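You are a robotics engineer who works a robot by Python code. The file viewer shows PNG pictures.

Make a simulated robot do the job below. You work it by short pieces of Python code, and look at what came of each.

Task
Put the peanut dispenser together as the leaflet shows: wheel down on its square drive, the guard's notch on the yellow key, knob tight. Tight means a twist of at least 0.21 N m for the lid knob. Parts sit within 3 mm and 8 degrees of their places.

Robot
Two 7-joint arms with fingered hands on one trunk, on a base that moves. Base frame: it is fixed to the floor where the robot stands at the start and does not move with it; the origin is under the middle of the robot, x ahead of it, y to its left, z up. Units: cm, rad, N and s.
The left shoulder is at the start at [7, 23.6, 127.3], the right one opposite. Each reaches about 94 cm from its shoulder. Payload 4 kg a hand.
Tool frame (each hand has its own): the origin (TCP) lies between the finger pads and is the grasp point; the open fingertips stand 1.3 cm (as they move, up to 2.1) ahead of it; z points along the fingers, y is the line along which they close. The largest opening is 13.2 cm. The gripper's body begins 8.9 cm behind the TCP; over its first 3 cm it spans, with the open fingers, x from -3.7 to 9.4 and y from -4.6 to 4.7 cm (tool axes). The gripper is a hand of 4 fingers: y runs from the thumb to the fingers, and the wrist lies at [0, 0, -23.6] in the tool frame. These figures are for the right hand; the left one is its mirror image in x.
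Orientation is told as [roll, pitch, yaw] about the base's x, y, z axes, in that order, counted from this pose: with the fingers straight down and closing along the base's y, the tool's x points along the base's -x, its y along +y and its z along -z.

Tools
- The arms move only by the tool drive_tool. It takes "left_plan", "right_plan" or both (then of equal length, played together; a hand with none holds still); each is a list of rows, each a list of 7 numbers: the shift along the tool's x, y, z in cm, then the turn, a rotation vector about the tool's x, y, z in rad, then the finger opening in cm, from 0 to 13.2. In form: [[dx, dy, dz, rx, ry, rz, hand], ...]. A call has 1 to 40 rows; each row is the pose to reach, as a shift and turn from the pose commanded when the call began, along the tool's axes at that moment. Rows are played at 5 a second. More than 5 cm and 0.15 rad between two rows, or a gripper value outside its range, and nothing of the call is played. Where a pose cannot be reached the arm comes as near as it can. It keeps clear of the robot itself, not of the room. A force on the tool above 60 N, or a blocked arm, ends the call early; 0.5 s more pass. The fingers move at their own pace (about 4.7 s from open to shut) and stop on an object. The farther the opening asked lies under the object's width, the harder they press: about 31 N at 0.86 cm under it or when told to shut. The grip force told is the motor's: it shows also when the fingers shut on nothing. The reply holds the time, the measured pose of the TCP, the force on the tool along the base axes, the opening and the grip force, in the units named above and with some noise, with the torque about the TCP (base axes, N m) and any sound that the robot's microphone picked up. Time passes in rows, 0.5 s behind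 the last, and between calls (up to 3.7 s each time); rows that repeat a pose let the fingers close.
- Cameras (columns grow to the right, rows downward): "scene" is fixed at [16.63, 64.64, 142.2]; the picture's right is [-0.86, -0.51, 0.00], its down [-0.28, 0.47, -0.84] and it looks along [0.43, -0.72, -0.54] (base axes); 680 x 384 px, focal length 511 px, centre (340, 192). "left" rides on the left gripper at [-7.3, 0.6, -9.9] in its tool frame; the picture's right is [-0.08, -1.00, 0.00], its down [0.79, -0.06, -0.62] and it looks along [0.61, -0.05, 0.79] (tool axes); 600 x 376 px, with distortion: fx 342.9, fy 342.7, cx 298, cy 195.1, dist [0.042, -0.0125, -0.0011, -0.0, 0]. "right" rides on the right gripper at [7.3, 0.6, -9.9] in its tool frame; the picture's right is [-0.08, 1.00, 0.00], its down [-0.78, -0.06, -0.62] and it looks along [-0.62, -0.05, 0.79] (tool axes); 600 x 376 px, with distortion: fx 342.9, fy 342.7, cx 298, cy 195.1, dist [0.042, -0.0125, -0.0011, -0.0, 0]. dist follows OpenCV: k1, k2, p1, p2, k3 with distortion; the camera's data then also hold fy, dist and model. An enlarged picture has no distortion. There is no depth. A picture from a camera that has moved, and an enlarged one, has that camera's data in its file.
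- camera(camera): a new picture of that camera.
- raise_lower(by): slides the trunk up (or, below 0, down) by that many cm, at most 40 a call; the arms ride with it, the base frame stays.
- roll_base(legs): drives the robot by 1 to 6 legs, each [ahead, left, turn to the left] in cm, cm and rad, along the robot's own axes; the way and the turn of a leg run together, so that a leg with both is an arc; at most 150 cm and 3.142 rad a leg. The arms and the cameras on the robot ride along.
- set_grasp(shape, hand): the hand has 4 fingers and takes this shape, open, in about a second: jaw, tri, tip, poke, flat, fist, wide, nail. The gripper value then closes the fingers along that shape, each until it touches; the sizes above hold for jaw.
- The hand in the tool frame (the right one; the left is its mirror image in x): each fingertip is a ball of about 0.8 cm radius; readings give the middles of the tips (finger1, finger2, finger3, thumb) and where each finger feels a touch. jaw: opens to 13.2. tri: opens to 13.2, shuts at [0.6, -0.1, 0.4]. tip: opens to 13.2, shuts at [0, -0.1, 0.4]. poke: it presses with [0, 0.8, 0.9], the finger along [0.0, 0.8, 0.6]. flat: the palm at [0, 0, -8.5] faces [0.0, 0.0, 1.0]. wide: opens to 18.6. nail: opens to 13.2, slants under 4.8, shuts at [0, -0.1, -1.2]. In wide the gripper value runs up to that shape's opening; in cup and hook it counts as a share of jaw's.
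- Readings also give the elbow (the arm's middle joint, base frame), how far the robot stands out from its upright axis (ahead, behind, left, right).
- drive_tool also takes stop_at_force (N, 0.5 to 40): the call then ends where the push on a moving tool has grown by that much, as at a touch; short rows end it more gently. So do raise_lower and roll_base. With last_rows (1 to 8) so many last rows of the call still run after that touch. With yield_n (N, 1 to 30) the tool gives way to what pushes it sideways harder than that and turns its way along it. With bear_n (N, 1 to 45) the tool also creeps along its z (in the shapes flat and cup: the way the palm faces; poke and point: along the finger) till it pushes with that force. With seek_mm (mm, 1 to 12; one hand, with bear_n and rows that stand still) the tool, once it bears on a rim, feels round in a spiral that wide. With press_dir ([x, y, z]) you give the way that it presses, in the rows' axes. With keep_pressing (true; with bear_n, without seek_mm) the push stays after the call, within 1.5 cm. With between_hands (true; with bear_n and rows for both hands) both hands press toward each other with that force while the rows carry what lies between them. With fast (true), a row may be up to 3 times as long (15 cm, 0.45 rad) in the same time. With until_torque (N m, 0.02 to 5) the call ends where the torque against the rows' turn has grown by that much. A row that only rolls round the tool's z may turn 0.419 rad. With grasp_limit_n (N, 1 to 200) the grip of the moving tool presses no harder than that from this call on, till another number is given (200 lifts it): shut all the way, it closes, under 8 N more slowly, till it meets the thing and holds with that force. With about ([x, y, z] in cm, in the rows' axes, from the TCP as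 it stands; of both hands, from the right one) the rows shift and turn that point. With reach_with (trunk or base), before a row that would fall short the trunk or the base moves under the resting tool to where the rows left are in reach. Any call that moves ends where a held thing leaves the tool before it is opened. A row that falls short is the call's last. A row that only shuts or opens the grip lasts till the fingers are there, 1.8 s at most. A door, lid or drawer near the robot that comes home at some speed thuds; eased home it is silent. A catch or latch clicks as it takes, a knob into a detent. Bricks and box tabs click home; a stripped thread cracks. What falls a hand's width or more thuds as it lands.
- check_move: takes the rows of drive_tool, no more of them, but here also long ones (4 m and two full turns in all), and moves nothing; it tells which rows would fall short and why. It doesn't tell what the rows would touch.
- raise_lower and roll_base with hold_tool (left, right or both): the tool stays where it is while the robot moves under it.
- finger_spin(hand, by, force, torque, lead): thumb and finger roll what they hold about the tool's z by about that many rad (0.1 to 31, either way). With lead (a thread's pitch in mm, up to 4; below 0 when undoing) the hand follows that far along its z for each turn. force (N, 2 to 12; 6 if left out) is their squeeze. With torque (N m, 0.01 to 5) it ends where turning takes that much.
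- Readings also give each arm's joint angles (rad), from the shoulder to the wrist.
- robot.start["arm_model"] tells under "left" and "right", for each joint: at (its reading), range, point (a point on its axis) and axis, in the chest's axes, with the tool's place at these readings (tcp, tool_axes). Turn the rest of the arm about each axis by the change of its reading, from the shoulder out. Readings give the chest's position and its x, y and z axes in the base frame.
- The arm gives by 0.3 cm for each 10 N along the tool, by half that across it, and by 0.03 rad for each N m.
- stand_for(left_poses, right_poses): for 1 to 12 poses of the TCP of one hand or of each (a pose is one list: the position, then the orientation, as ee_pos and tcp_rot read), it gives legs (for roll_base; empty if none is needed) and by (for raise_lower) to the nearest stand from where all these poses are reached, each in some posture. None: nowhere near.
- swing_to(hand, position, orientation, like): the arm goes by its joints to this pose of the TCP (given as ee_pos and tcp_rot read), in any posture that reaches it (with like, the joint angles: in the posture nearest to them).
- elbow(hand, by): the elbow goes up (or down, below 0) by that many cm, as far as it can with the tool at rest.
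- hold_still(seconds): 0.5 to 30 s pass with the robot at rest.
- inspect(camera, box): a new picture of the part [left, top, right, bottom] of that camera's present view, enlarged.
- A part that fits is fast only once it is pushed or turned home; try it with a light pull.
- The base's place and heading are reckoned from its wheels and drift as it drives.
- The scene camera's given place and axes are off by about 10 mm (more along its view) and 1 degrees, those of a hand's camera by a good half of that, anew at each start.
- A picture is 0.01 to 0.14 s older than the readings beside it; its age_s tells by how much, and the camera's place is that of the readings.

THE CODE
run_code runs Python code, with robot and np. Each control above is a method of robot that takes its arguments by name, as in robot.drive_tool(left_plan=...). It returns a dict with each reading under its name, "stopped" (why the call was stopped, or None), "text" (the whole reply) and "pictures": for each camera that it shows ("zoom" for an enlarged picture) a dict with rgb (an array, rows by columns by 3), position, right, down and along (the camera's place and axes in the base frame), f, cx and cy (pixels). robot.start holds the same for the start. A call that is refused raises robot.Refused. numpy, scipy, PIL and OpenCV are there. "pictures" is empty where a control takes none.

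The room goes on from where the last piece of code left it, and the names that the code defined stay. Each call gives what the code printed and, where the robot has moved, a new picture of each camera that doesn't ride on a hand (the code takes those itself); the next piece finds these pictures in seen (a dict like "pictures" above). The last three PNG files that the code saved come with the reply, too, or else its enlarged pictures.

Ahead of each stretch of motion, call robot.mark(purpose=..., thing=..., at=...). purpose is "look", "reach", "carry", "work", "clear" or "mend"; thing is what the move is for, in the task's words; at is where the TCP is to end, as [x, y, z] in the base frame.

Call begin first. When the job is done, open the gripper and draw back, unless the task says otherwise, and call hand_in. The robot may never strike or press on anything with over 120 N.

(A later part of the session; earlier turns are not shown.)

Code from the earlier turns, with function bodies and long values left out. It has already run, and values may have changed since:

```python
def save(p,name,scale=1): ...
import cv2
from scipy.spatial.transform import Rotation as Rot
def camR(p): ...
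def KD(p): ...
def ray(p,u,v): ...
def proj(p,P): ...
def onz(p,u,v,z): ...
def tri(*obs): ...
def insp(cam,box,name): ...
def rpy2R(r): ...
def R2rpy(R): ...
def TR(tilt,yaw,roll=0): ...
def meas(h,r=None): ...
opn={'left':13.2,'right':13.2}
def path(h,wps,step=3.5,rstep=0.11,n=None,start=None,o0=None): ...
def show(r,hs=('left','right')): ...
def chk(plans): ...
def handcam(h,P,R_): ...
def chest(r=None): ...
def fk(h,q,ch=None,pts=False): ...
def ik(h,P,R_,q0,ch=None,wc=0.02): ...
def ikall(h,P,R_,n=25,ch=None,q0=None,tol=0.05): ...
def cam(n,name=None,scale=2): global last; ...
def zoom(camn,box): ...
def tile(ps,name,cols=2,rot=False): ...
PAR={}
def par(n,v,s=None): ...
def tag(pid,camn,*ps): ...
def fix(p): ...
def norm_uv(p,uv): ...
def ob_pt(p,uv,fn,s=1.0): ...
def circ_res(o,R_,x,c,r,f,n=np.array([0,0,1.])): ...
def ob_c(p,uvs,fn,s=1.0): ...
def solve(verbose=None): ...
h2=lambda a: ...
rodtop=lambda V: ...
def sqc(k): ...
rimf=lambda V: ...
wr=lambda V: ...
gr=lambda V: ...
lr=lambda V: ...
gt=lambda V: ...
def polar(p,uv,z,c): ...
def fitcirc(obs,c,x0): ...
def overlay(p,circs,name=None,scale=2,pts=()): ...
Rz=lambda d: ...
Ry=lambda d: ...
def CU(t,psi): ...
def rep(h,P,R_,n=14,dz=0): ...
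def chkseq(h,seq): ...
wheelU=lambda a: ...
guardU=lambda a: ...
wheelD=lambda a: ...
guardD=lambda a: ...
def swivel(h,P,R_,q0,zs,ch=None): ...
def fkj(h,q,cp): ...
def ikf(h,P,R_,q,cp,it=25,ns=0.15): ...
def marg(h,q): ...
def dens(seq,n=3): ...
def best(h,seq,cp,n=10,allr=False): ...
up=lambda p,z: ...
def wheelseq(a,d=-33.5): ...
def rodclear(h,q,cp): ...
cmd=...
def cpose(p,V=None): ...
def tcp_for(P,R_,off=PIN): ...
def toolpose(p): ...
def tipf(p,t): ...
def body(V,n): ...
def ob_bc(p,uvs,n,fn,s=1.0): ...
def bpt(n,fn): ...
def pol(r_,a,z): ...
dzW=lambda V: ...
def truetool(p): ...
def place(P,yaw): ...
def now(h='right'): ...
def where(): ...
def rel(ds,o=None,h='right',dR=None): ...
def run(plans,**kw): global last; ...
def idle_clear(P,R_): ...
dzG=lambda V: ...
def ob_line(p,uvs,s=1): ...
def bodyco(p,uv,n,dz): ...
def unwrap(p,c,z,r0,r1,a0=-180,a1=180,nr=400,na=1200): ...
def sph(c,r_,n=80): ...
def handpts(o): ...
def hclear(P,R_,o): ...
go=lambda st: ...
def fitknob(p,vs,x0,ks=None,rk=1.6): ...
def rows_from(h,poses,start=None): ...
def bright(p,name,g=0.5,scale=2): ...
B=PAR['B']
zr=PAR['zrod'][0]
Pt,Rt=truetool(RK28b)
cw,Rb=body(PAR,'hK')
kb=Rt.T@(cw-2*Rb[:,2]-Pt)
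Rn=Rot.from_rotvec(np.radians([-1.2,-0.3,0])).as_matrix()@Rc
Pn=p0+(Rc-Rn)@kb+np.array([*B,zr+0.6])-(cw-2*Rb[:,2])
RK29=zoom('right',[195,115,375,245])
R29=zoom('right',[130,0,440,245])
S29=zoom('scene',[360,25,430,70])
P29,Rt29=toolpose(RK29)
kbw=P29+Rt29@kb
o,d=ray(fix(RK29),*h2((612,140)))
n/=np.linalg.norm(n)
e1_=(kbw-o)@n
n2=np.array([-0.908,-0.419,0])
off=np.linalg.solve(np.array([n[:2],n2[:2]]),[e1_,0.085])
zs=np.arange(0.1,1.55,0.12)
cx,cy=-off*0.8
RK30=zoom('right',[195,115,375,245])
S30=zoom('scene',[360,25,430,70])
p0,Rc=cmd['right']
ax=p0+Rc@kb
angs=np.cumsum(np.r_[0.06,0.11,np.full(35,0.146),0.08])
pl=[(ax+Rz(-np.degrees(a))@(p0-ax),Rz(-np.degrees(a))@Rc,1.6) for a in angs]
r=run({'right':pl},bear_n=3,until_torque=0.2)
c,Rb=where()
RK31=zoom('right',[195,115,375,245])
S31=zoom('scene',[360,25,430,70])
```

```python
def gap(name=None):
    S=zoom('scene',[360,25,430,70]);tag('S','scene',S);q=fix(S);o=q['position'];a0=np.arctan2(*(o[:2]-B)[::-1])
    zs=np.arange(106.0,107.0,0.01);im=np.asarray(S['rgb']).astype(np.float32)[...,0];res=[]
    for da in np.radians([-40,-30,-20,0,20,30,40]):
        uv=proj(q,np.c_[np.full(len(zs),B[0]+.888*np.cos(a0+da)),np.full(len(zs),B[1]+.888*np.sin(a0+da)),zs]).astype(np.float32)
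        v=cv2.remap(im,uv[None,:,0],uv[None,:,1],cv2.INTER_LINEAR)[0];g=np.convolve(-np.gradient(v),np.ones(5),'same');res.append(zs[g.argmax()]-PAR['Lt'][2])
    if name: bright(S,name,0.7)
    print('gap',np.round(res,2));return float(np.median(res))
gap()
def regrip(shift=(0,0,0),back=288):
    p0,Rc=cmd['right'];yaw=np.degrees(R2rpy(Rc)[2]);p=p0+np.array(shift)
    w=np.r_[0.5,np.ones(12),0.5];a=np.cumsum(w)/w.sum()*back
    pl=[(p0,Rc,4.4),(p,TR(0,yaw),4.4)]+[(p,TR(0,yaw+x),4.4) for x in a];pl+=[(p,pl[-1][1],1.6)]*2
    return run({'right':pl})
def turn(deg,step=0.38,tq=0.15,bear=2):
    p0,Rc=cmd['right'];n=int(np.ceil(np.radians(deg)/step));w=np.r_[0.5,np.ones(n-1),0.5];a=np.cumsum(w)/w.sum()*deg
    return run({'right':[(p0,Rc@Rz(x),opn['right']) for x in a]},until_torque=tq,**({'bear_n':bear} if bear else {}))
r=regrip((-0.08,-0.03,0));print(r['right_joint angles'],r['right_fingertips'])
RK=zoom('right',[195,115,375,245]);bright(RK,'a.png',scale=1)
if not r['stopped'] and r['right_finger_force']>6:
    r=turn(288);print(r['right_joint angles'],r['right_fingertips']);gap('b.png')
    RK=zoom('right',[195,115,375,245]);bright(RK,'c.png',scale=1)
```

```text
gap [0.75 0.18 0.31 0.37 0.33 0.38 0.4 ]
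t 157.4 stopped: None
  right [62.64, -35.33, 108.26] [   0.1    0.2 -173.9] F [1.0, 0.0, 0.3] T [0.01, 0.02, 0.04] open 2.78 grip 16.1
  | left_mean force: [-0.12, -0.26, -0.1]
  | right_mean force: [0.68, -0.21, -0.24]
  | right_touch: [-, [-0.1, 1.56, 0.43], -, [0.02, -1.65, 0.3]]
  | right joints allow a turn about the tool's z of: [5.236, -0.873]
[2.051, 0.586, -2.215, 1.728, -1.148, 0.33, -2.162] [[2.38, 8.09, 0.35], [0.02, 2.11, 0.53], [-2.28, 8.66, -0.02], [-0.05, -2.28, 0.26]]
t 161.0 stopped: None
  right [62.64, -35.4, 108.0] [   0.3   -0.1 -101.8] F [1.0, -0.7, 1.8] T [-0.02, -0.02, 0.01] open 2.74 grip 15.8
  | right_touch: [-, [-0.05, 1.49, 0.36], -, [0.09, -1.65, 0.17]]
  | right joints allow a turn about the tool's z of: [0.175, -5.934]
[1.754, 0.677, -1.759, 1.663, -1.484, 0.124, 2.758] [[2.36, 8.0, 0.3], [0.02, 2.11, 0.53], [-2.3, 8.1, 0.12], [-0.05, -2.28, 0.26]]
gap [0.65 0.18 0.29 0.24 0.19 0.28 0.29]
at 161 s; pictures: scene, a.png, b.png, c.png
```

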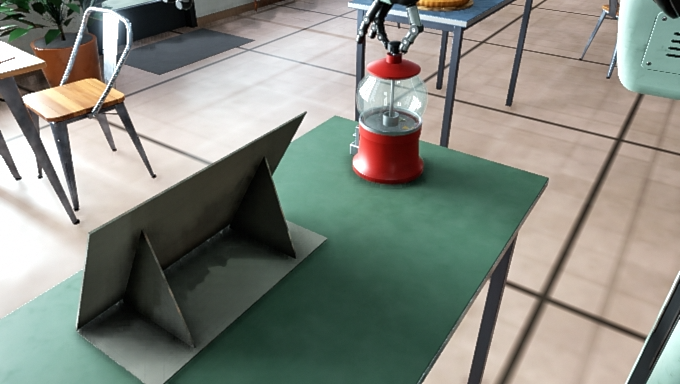

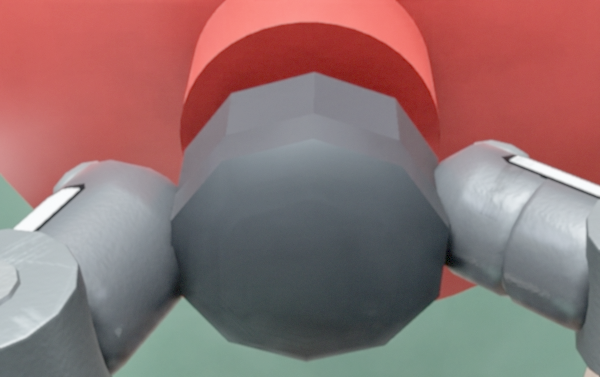

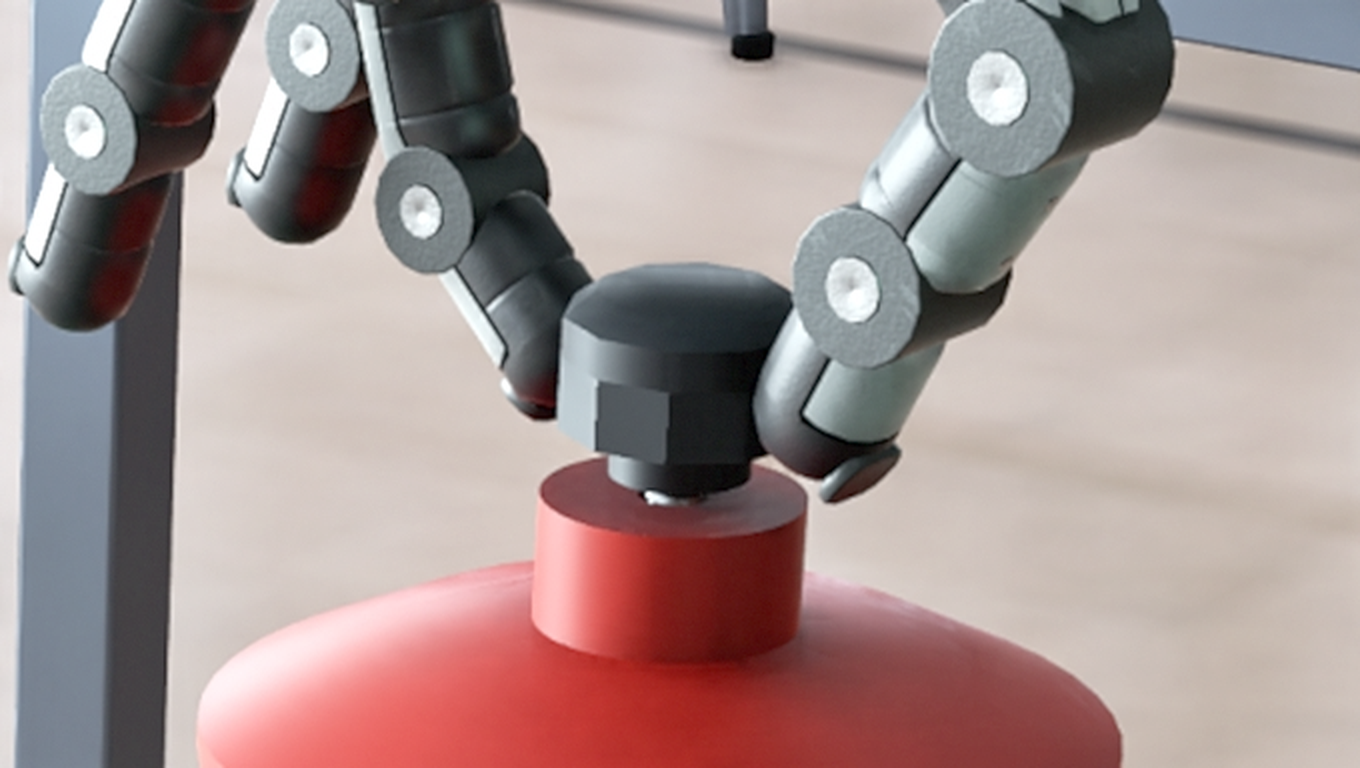

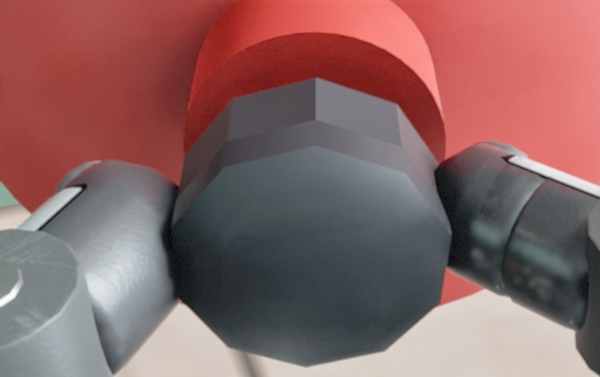

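```python
r=regrip((0.03,0.03,0.15));print(r['right_joint angles'],r['right_fingertips'])
RK=zoom('right',[195,115,375,245]);bright(RK,'a.png',scale=1)
if not r['stopped'] and r['right_finger_force']>6:
    r=turn(288,step=0.36,tq=0.12);print(r['right_joint angles'],r['right_fingertips']);gap('b.png')
    RK=zoom('right',[195,115,375,245]);bright(RK,'c.png',scale=1)
```

```text
t 167.0 stopped: None
  right [62.86, -35.27, 108.07] [   0.     0.3 -173.9] F [-0.3, -0.6, -0.1] T [0.01, 0.0, 0.0] open 2.91 grip 16.4
  | left_mean force: [-0.13, 0.08, 0.02]
  | right_mean force: [0.32, -0.99, -0.16]
  | right_touch: [-, [-0.08, 1.53, 0.36], -, [0.02, -1.52, 0.18]]
  | right joints allow a turn about the tool's z of: [5.236, -0.873]
[2.033, 0.592, -2.192, 1.723, -1.164, 0.314, -2.168] [[2.3, 8.71, 0.0], [0.04, 2.12, 0.4], [-2.28, 8.63, 0.04], [-0.05, -2.28, 0.26]]
t 170.5 stopped: None
  right [62.79, -35.29, 107.85] [   0.3    0.1 -101.9] F [1.3, -1.6, 3.3] T [0.01, 0.0, 0.04] open 2.9 grip 16.0
  | right_touch: [-, [-0.13, 1.62, 0.43], -, [0.16, -1.6, 0.13]]
  | right joints allow a turn about the tool's z of: [0.175, -5.934]
[1.745, 0.677, -1.752, 1.66, -1.484, 0.122, 2.754] [[2.32, 8.41, 0.22], [0.01, 1.86, 0.43], [-2.26, 8.44, 0.21], [-0.05, -2.28, 0.26]]
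gap [0.55 0.16 0.2  0.19 0.19 0.19 0.18]
at 171 s; pictures: scene, a.png, b.png, c.png
```

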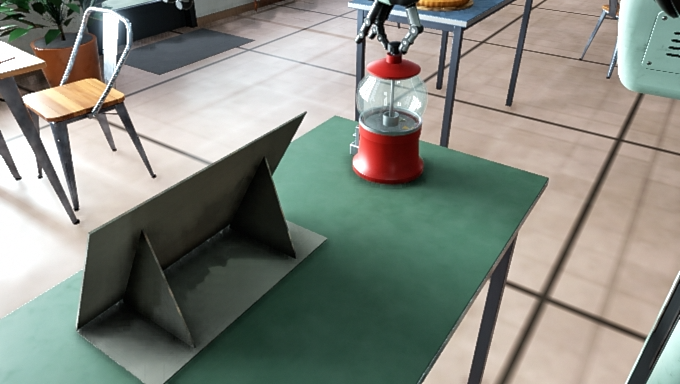

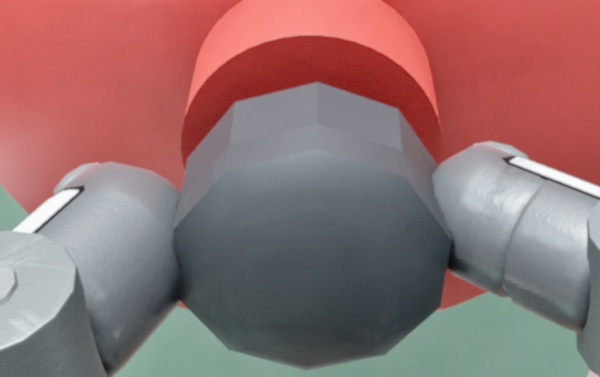

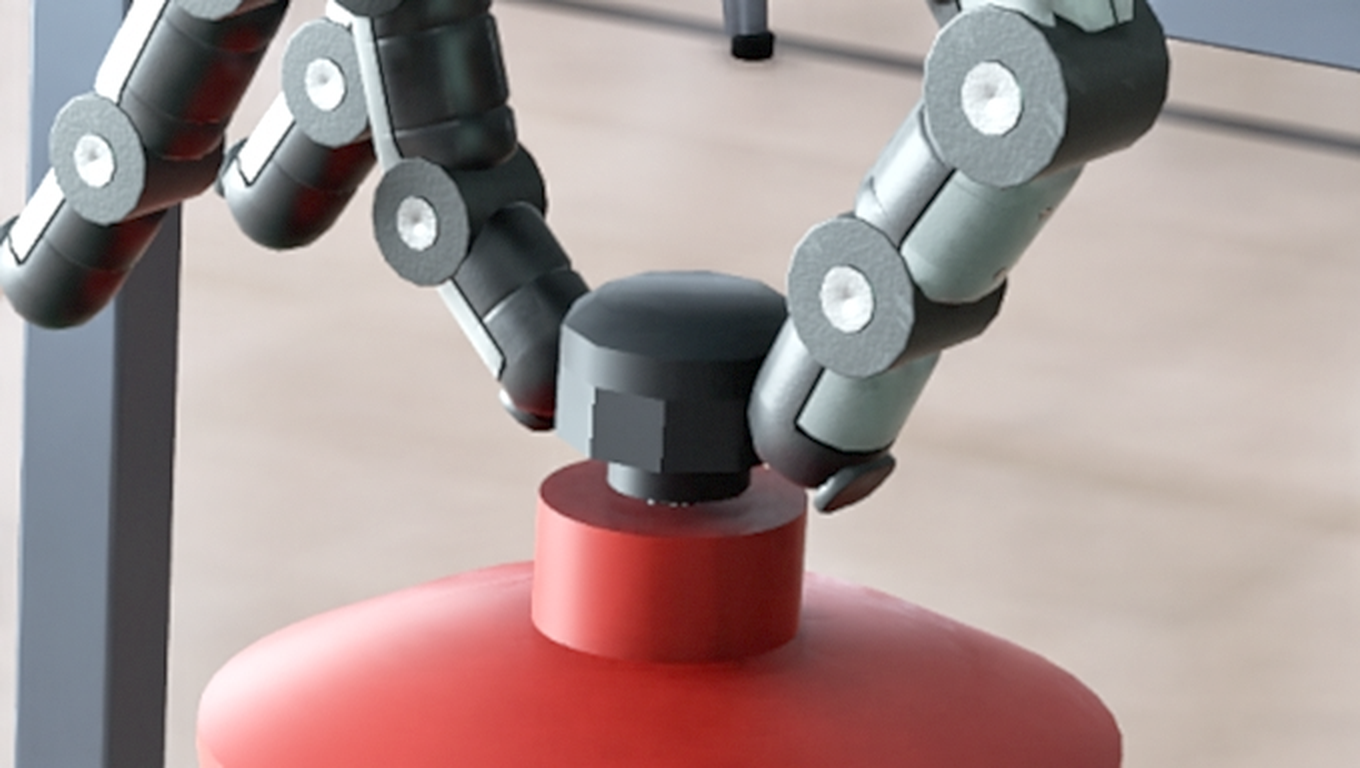

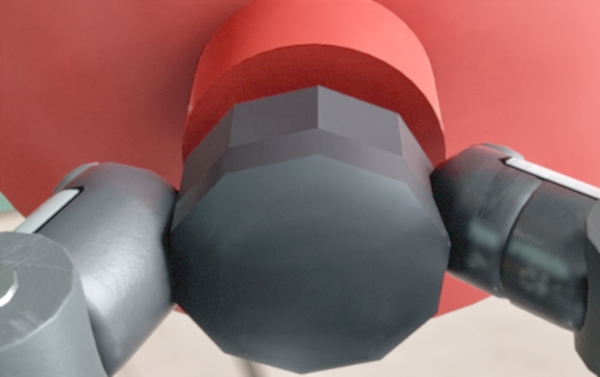

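```python
r=regrip((0.02,-0.06,0.38),back=281);print(r['right_joint angles'],r['right_fingertips'])
RK=zoom('right',[195,115,375,245]);bright(RK,'a.png',scale=1)
if not r['stopped'] and r['right_finger_force']>6:
    r=turn(281,step=0.27,tq=0.12);print(r['right_joint angles'],r['right_fingertips']);gap('b.png')
    RK=zoom('right',[195,115,375,245]);bright(RK,'c.png',scale=1)
```

```text
t 176.4 stopped: None
  right [62.78, -35.24, 108.38] [  0.1   0.4 179.2] F [1.3, -1.0, -0.1] T [-0.02, 0.0, 0.03] open 2.85 grip 16.1
  | left_mean force: [-0.29, 0.01, 0.13]
  | right_mean force: [0.08, -1.31, 0.08]
  | right_touch: [-, [0.06, 1.66, 0.51], -, [0.0, -1.6, 0.31]]
  | right joints allow a turn about the tool's z of: [5.061, -1.047]
[2.07, 0.574, -2.246, 1.735, -1.121, 0.337, -2.028] [[2.3, 8.8, -0.08], [0.03, 2.13, 0.51], [-2.37, 8.9, -0.24], [-0.05, -2.28, 0.26]]
t 180.8 stopped: None
  right [62.67, -35.35, 108.13] [   0.3    0.1 -101.9] F [-0.1, -1.6, 0.8] T [-0.02, 0.03, 0.01] open 2.75 grip 16.4
  | right_touch: [-, [0.14, 1.52, 0.48], -, [0.03, -1.57, 0.31]]
  | right joints allow a turn about the tool's z of: [0.175, -5.934]
[1.754, 0.679, -1.758, 1.662, -1.484, 0.127, 2.752] [[2.21, 7.77, 0.46], [0.03, 2.13, 0.51], [-2.33, 7.78, 0.26], [0.04, -2.29, 0.32]]
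gap [ 0.46  0.48  0.06  0.09 -0.05 -0.09  0.08]
at 181 s; pictures: scene, a.png, b.png, c.png
```

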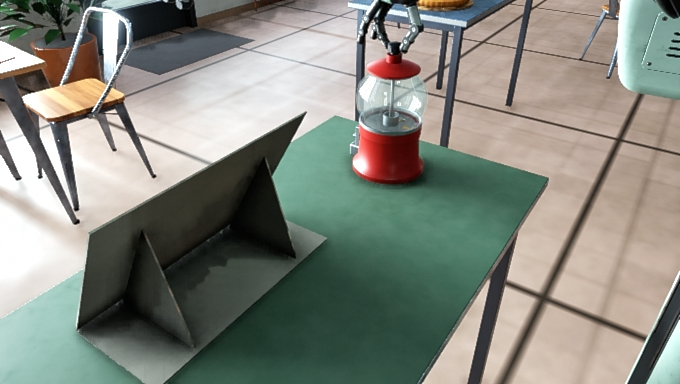

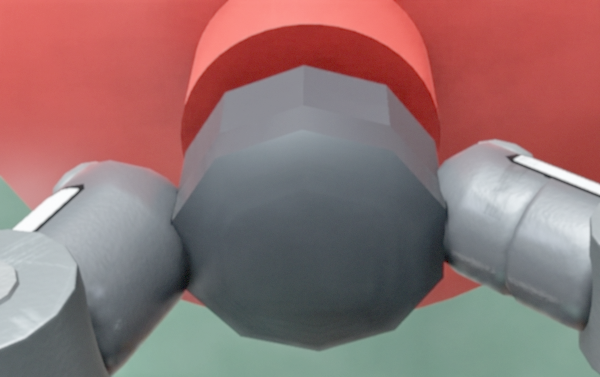

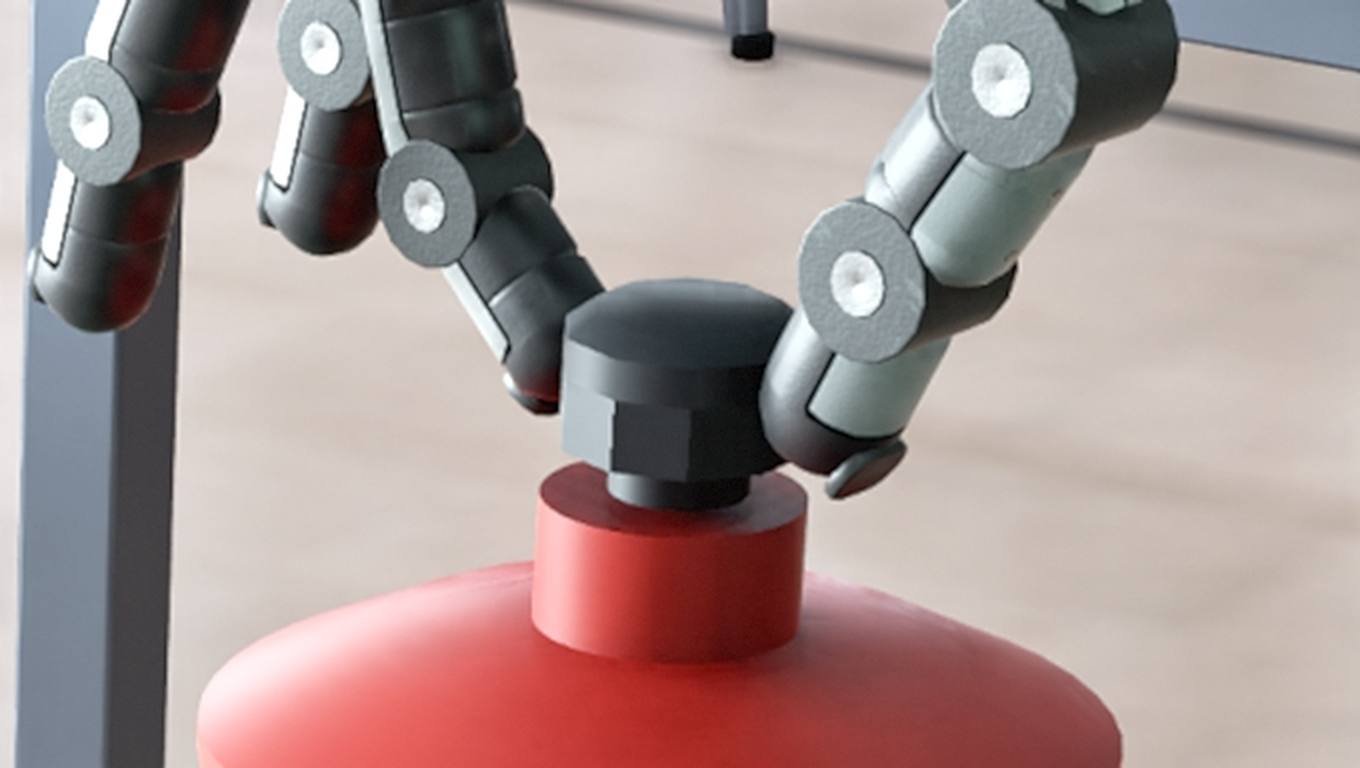

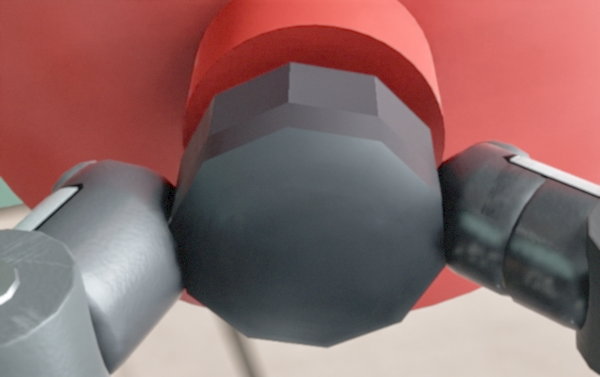

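```python
def regrip(shift=(0,0,0),back=288,o=1.2,lim=26):
    p0,Rc=cmd['right'];yaw=np.degrees(R2rpy(Rc)[2]);p=p0+np.array(shift)
    n=max(2,int(np.ceil(np.radians(back)/0.4)));w=np.r_[0.5,np.ones(n-1),0.5];a=np.cumsum(w)/w.sum()*back
    pl=[(p0,Rc,4.4),(p,TR(0,yaw),4.4)]+[(p,TR(0,yaw+x),4.4) for x in a];pl+=[(p,pl[-1][1],o)]*2
    return run({'right':pl},grasp_limit_n=lim)
r=regrip((0.02,-0.05,0.0),back=297);print(r['right_joint angles'],r['right_fingertips'])
RK=zoom('right',[195,115,375,245]);bright(RK,'a.png',scale=1)
if not r['stopped'] and r['right_finger_force']>6:
    r=turn(292,step=0.131,tq=0.24);print(r['right_joint angles'],r['right_fingertips']);gap('b.png')
    RK=zoom('right',[195,115,375,245]);bright(RK,'c.png',scale=1)
```

```text
t 186.9 stopped: None
  right [62.73, -35.32, 107.89] [   0.2    0.3 -164.8] F [-0.3, 1.2, 0.2] T [0.0, 0.0, 0.03] open 2.71 grip 25.6
  | left_mean force: [-0.27, -0.27, -0.51]
  | right_mean force: [0.56, 1.21, -0.19]
  | right_touch: [-, [-0.04, 1.62, 0.43], -, [0.02, -1.56, 0.35]]
  | right joints allow a turn about the tool's z of: [5.411, -0.698]
[2.049, 0.583, -2.224, 1.728, -1.136, 0.323, -2.316] [[2.29, 8.85, -0.18], [0.02, 1.93, 0.53], [-2.37, 8.75, -0.04], [-0.03, -2.13, 0.32]]
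t 195.3 stopped: None
  right [62.78, -35.22, 107.72] [  0.4  -0.1 -96.7] F [-1.9, 1.4, 1.4] T [-0.02, -0.07, 0.02] open 2.76 grip 26.1
  | right_touch: [-, [-0.14, 1.57, 0.35], -, [0.03, -1.63, 0.2]]
  | right joints allow a turn about the tool's z of: [0.349, -5.934]
[1.738, 0.681, -1.749, 1.66, -1.482, 0.113, 2.663] [[2.34, 7.85, 0.46], [-0.04, 2.08, 0.37], [-2.25, 7.78, 0.38], [-0.03, -2.13, 0.32]]
gap [ 0.36  0.37 -0.   -0.   -0.   -0.02 -0.01]
at 195 s; pictures: scene, a.png, b.png, c.png
```

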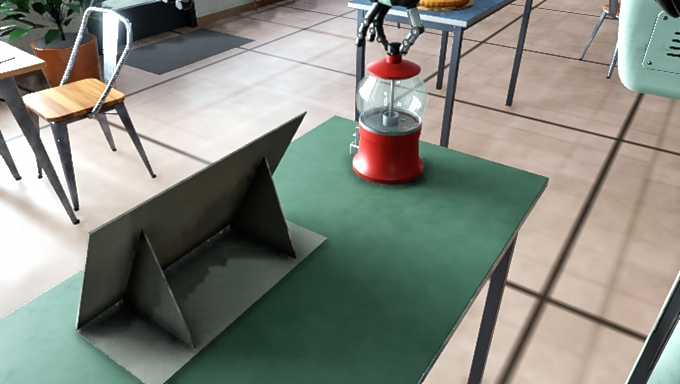

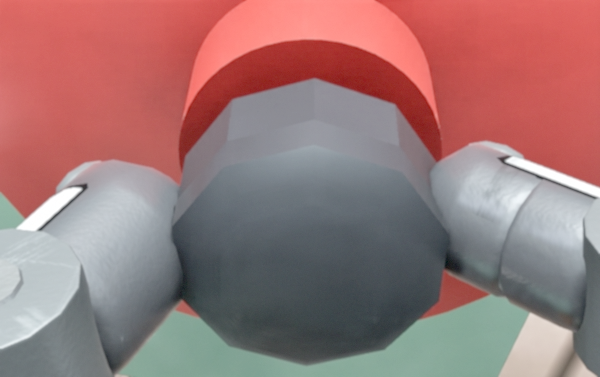

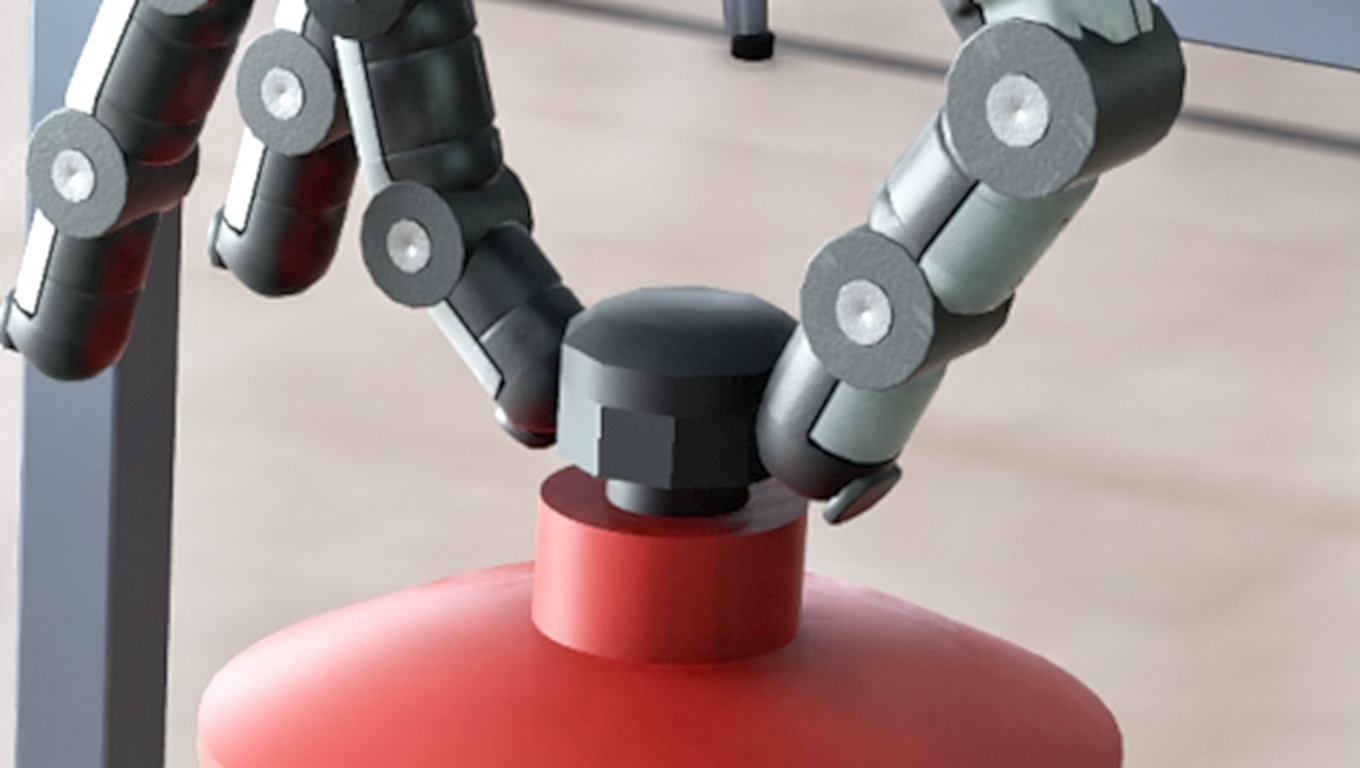

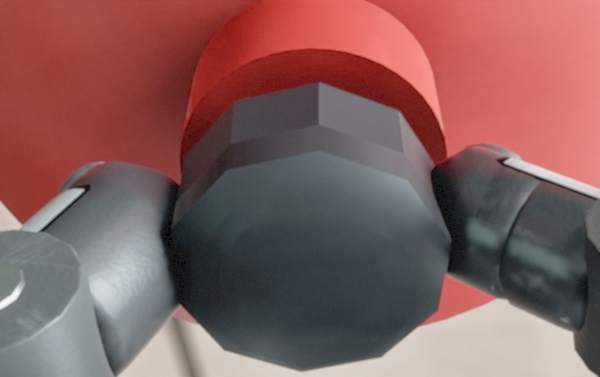

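```python
r=regrip((-0.05,-0.05,0.32),back=212);print(r['right_joint angles'],r['right_fingertips'])
RK=zoom('right',[195,115,375,245]);bright(RK,'a.png',scale=1)
if not r['stopped'] and r['right_finger_force']>6:
    r=turn(200,step=0.09,tq=0.25);print(r['right_joint angles'],r['right_fingertips']);gap('b.png')
    RK=zoom('right',[195,115,375,245]);bright(RK,'c.png',scale=1)
```

```text
t 200.8 stopped: None
  right [62.8, -35.32, 107.94] [ -0.5   0.3 115. ] F [1.1, 1.5, -0.4] T [0.01, -0.01, 0.03] open 2.69 grip 26.1
  | left_mean force: [0.12, 0.11, -0.19]
  | right_mean force: [1.55, 0.54, 0.05]
  | right_touch: [-, [-0.15, 1.55, 0.45], -, [0.01, -1.63, 0.21]]
  | right joints allow a turn about the tool's z of: [4.014, -2.094]
[2.032, 0.595, -2.199, 1.731, -1.154, 0.304, -0.922] [[2.35, 9.01, -0.15], [0.03, 1.96, 0.5], [-2.26, 8.94, -0.23], [-0.03, -2.13, 0.32]]
t 205.4 stopped: stopped in row 16 (right hand): the torque grew by the amount asked; the commanded pose is now the measured one
  right [62.48, -35.4, 107.79] [-0.2  0.2 41.5] F [-0.2, -1.6, 1.2] T [0.02, 0.02, 0.17] open 2.67 grip 25.9
  | right_touch: [-, [-0.1, 1.56, 0.36], -, [-0.16, -1.49, 0.23]]
  | right joints allow a turn about the tool's z of: [2.618, -3.491]
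  | stopped in row 16 (right hand): the torque grew by the amount asked; the commanded pose is now the measured one
[1.904, 0.644, -2.004, 1.696, -1.314, 0.229, 0.302] [[2.29, 7.78, 0.29], [-0.03, 2.04, 0.39], [-2.32, 7.67, 0.47], [-0.03, -2.13, 0.32]]
gap [0.33 0.41 0.53 0.71 0.77 0.75 0.73]
at 205 s; pictures: scene, a.png, b.png, c.png
```

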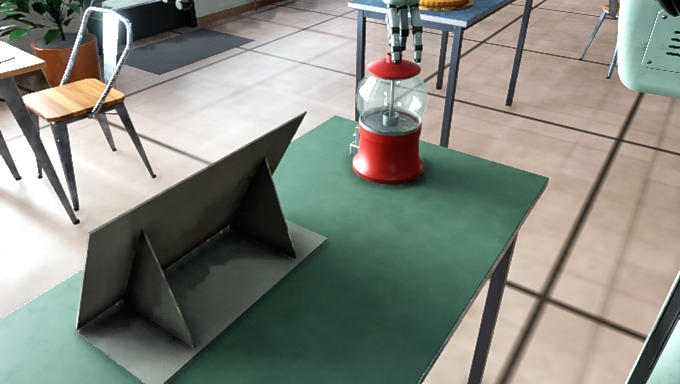

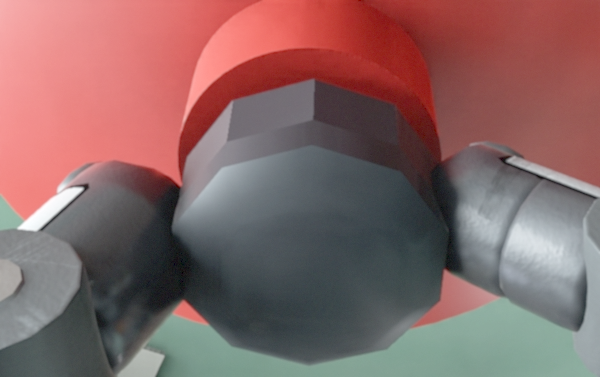

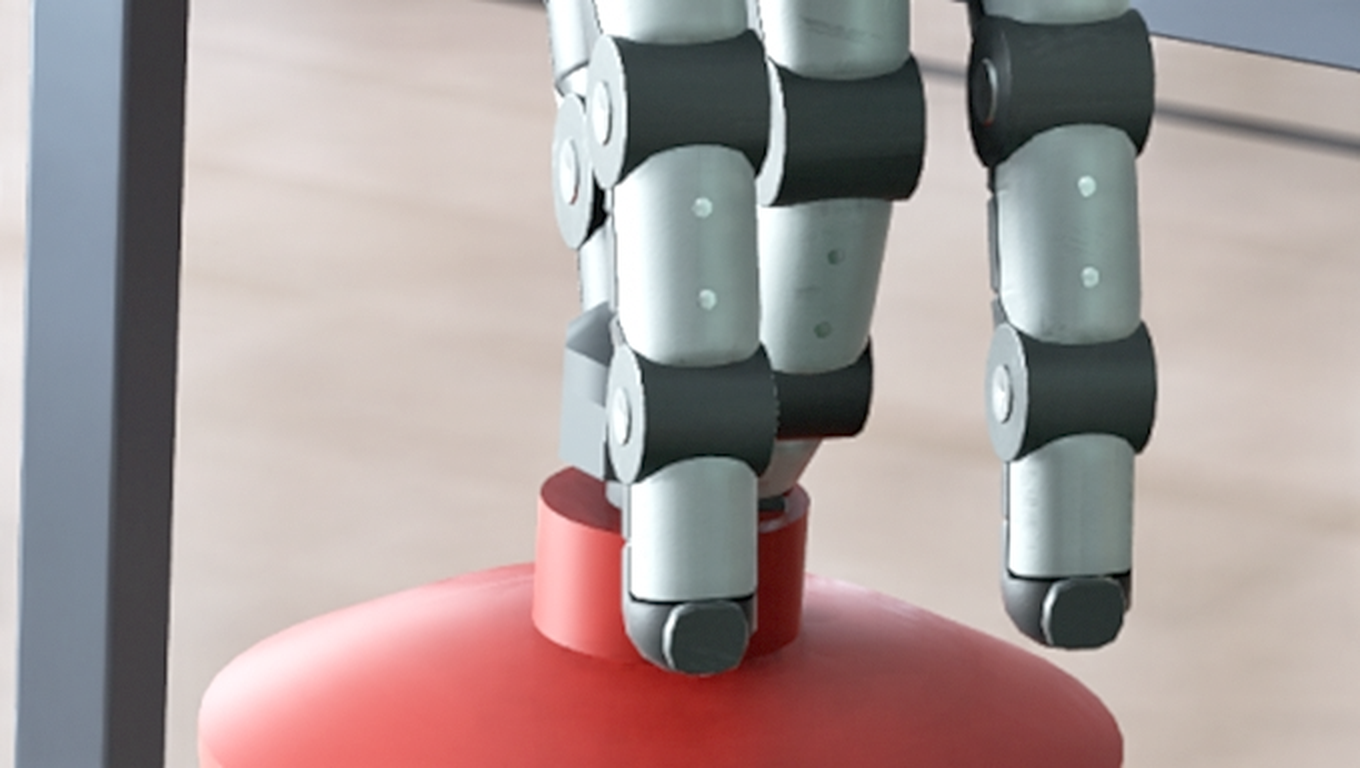

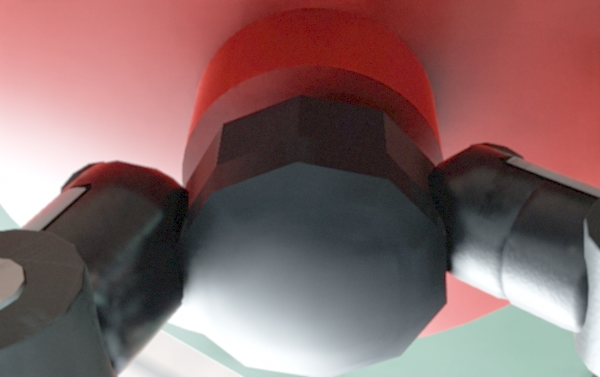

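```python
p0,Rc=cmd['right']
r=run({'right':[(p0,Rc@Rz(x),opn['right']) for x in(1.2,2.4,3.6,4.8,6,6,6)]},until_torque=0.17);print(r['right_joint angles'])
RK=zoom('right',[195,115,375,245]);bright(RK,'c.png',scale=1)
S40=zoom('scene',[335,95,450,190]);tag('S','scene',S40);overlay(S40,[(*B,*PAR['rim'])],'a.png',pts=[np.r_[B,0]+pol(5.55,180.7,90.17)]);
```

```text
t 208.7 stopped: None
  right [62.48, -35.41, 107.8] [-0.4  0.2 36.1] F [-2.2, -0.2, 0.9] T [0.02, 0.07, 0.33] open 2.67 grip 25.8
  | left_mean force: [0.15, -0.24, 0.0]
  | right_mean force: [-0.4, -0.71, 0.63]
  | right_touch: [-, [-0.08, 1.63, 0.47], -, [-0.11, -1.53, 0.19]]
  | right joints allow a turn about the tool's z of: [2.618, -3.491]
[1.934, 0.63, -2.056, 1.7, -1.276, 0.248, 0.408]
at 209 s; pictures: scene, c.png, a.png
```

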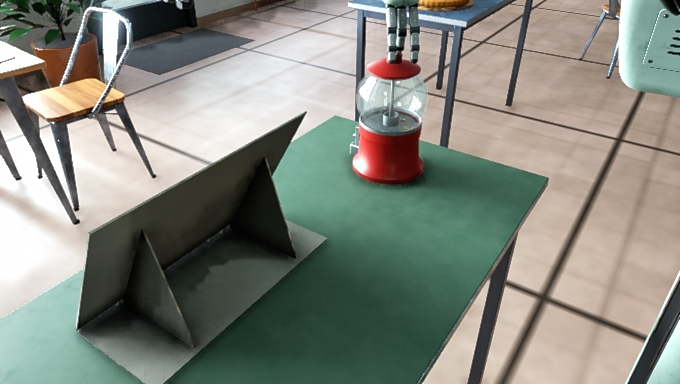

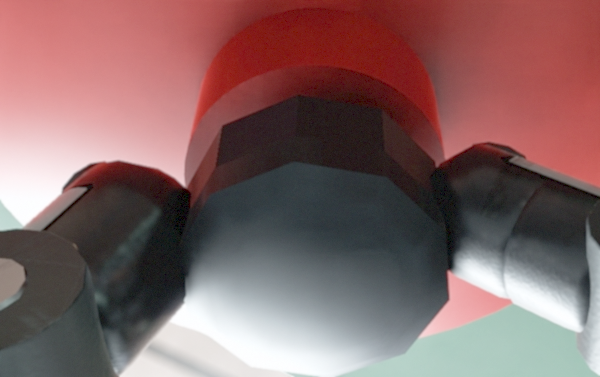

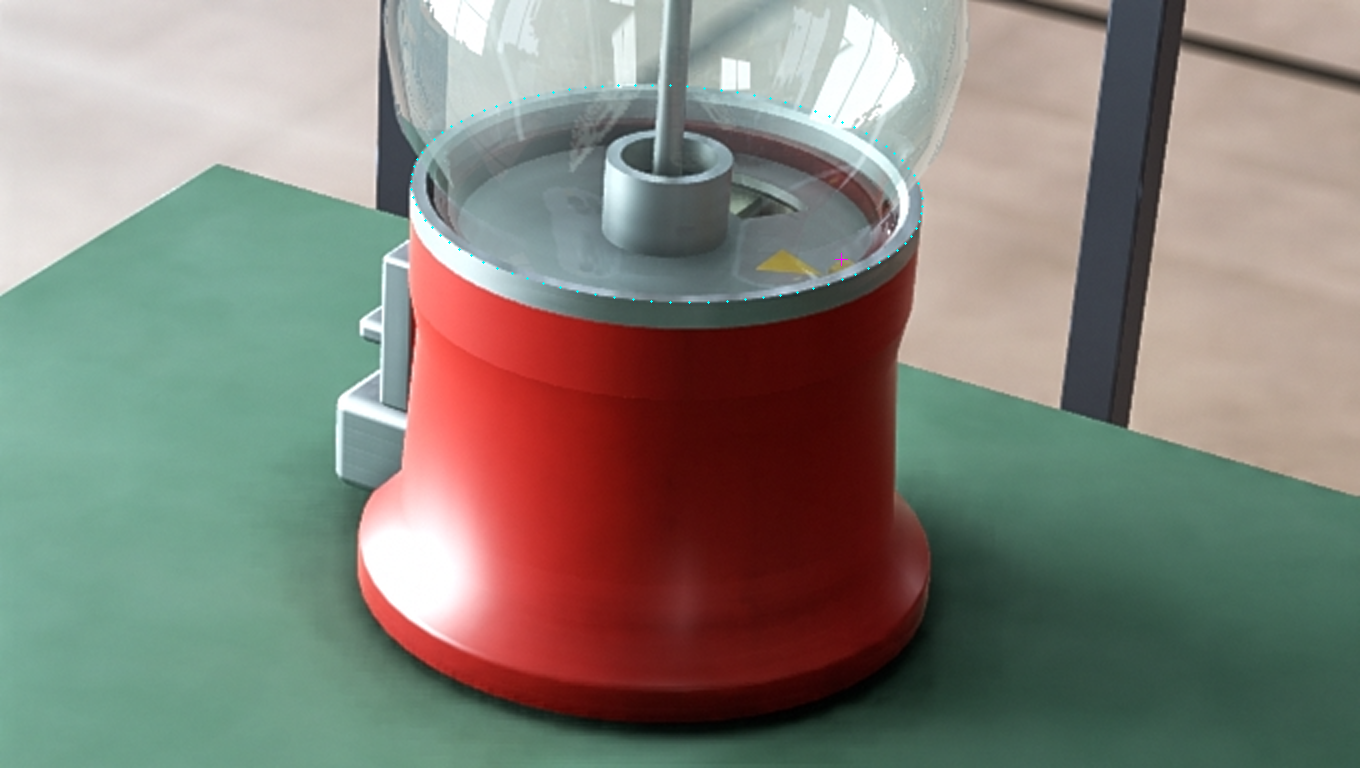

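```python
p0,Rc=cmd['right'];Pe=np.array([52,-44,118.])
pl=rel([(0,0,0)]*3,o=5.5)+path('right',[(p0+[0,0,4],Rc,7),(Pe,TR(0,30),10)],step=2.4,o0=5.5)
c_=chk({'right':pl})
if 'every row' in c_['text']:
    robot.mark(purpose='clear',thing='lid knob',at=Pe.tolist())
    r=run({'right':pl});gap('b.png')
    S41=zoom('scene',[320,35,470,190]);tag('S','scene',S41);overlay(S41,[(*B,*PAR['rim']),(*B,103.14,5.92),(*B,92.03,1.8),(*B,108.15,1.6)],'a.png')
    cam('right','r.png');
```

```text
every row is in reach
right fingertips at the last pose, as now bent (base frame): [[46.2, -38.4, 117.5], [51.0, -42.2, 117.3], [50.2, -36.2, 117.4], [53.1, -45.8, 117.6]]
t 212.8 stopped: None
  right [52.19, -44.03, 117.94] [-0.3 -0.2 29.7] F [0.3, 0.1, -0.8] T [0.04, -0.02, -0.01] open 9.13 grip 0.1
  | right joints allow a turn about the tool's z of: [2.443, -3.491]
gap [ 0.35  0.01 -0.   -0.   -0.   -0.02 -0.01]
at 213 s; pictures: scene, b.png, a.png, r.png
```

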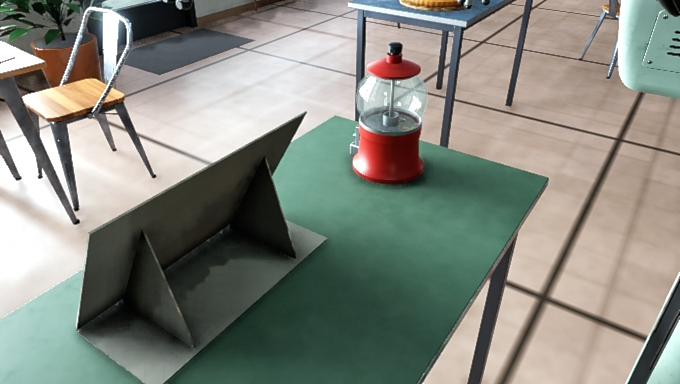

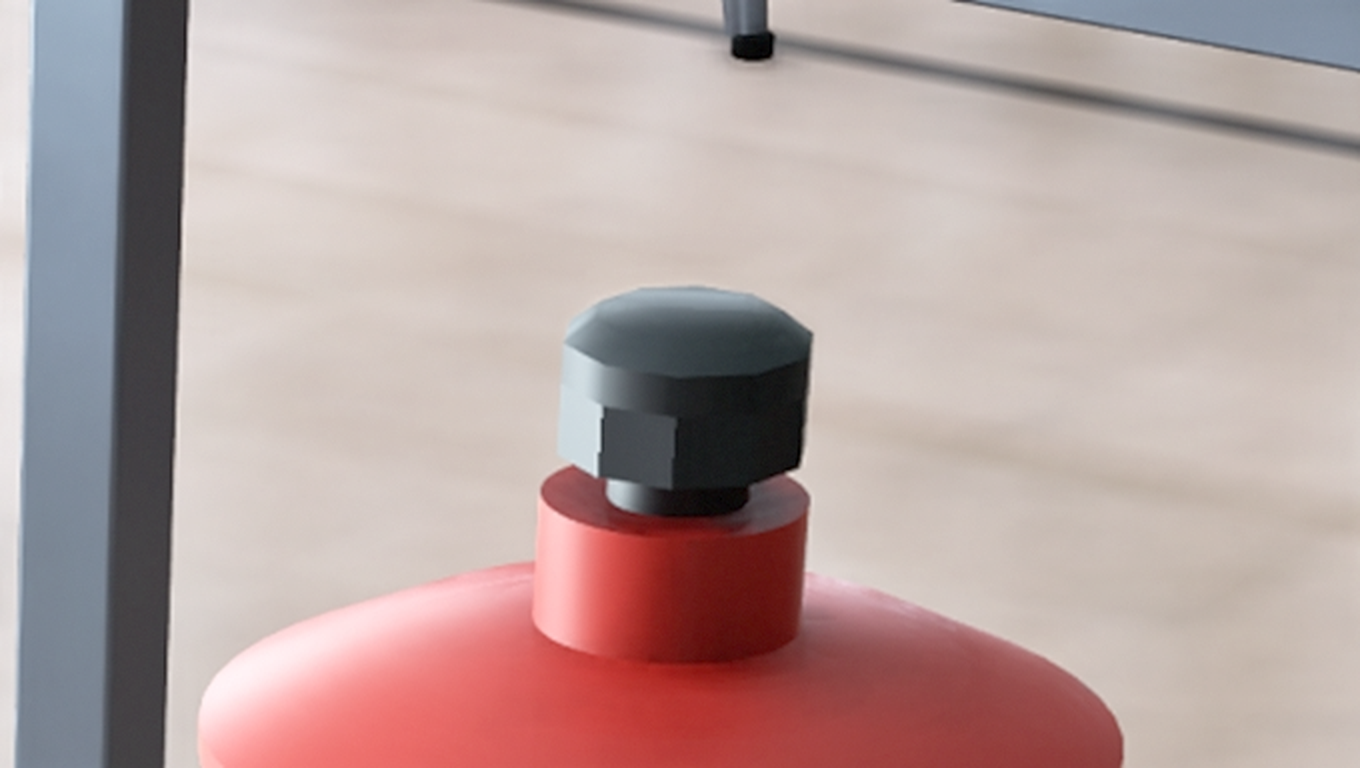

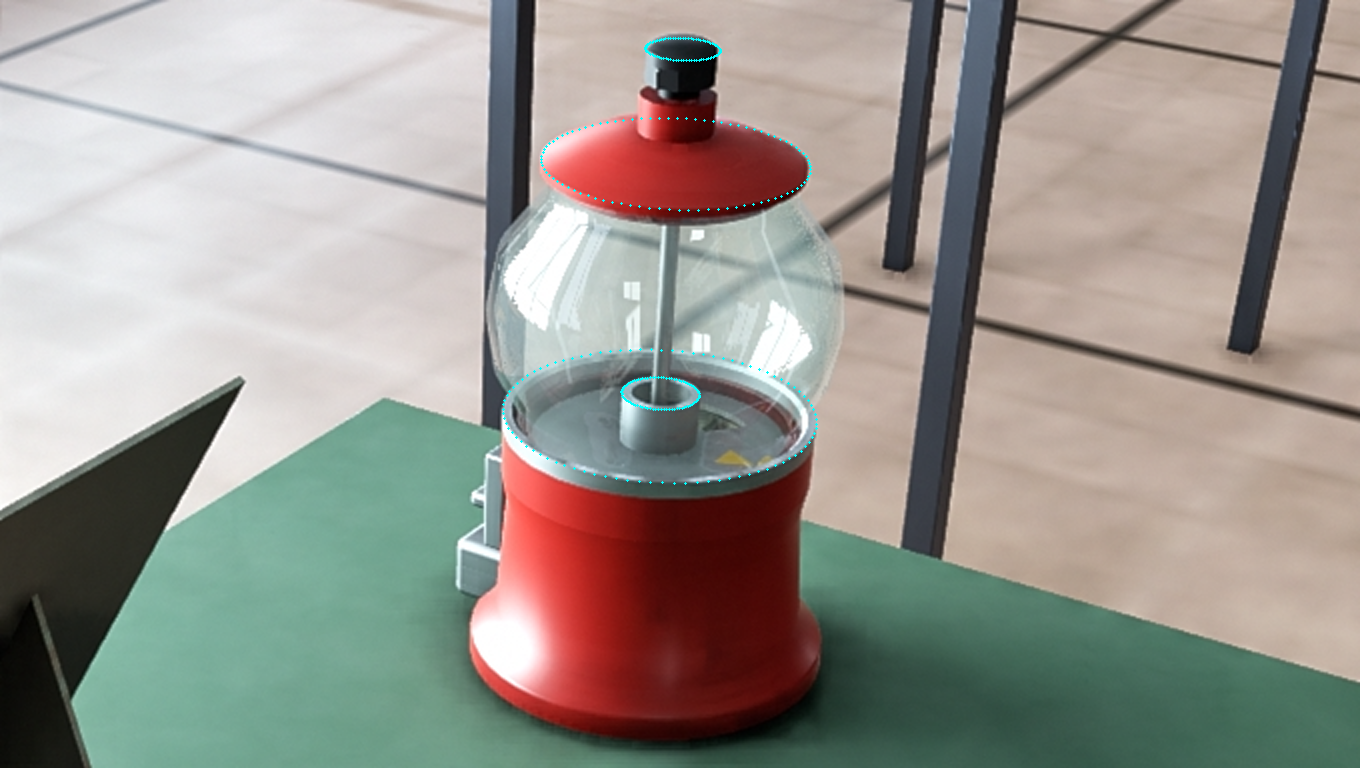

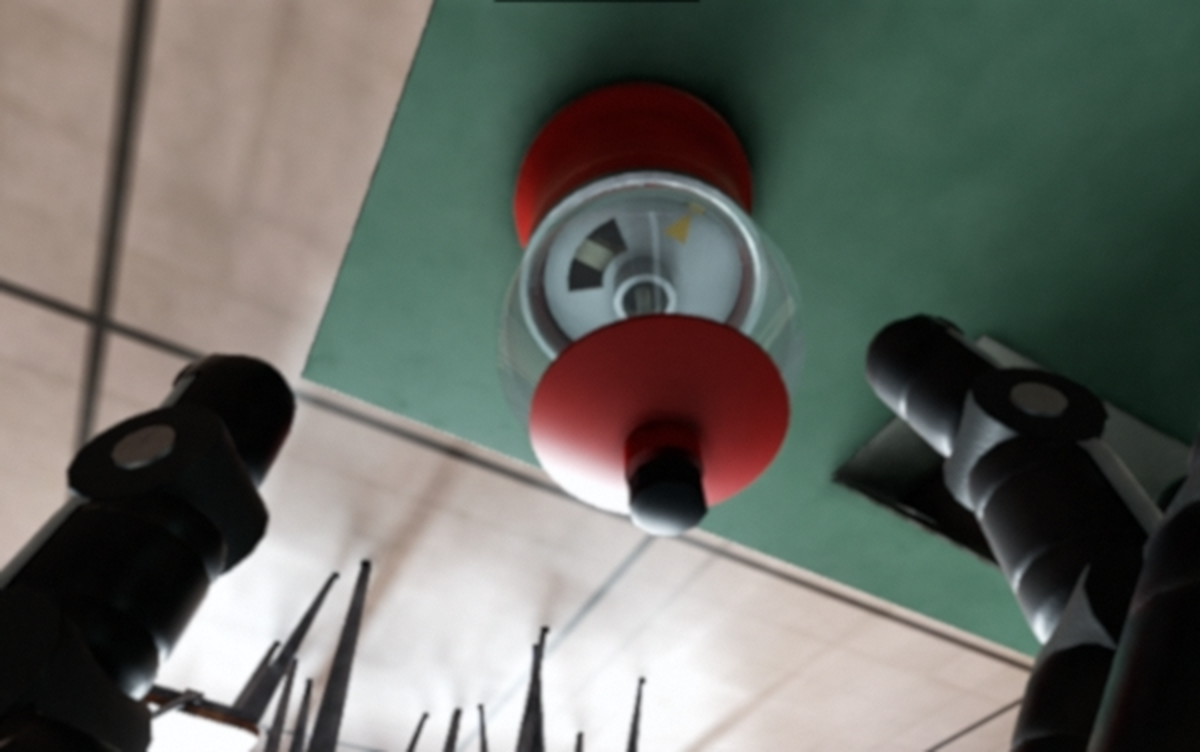

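Request:
hand_in()

```text
Handed in.
```

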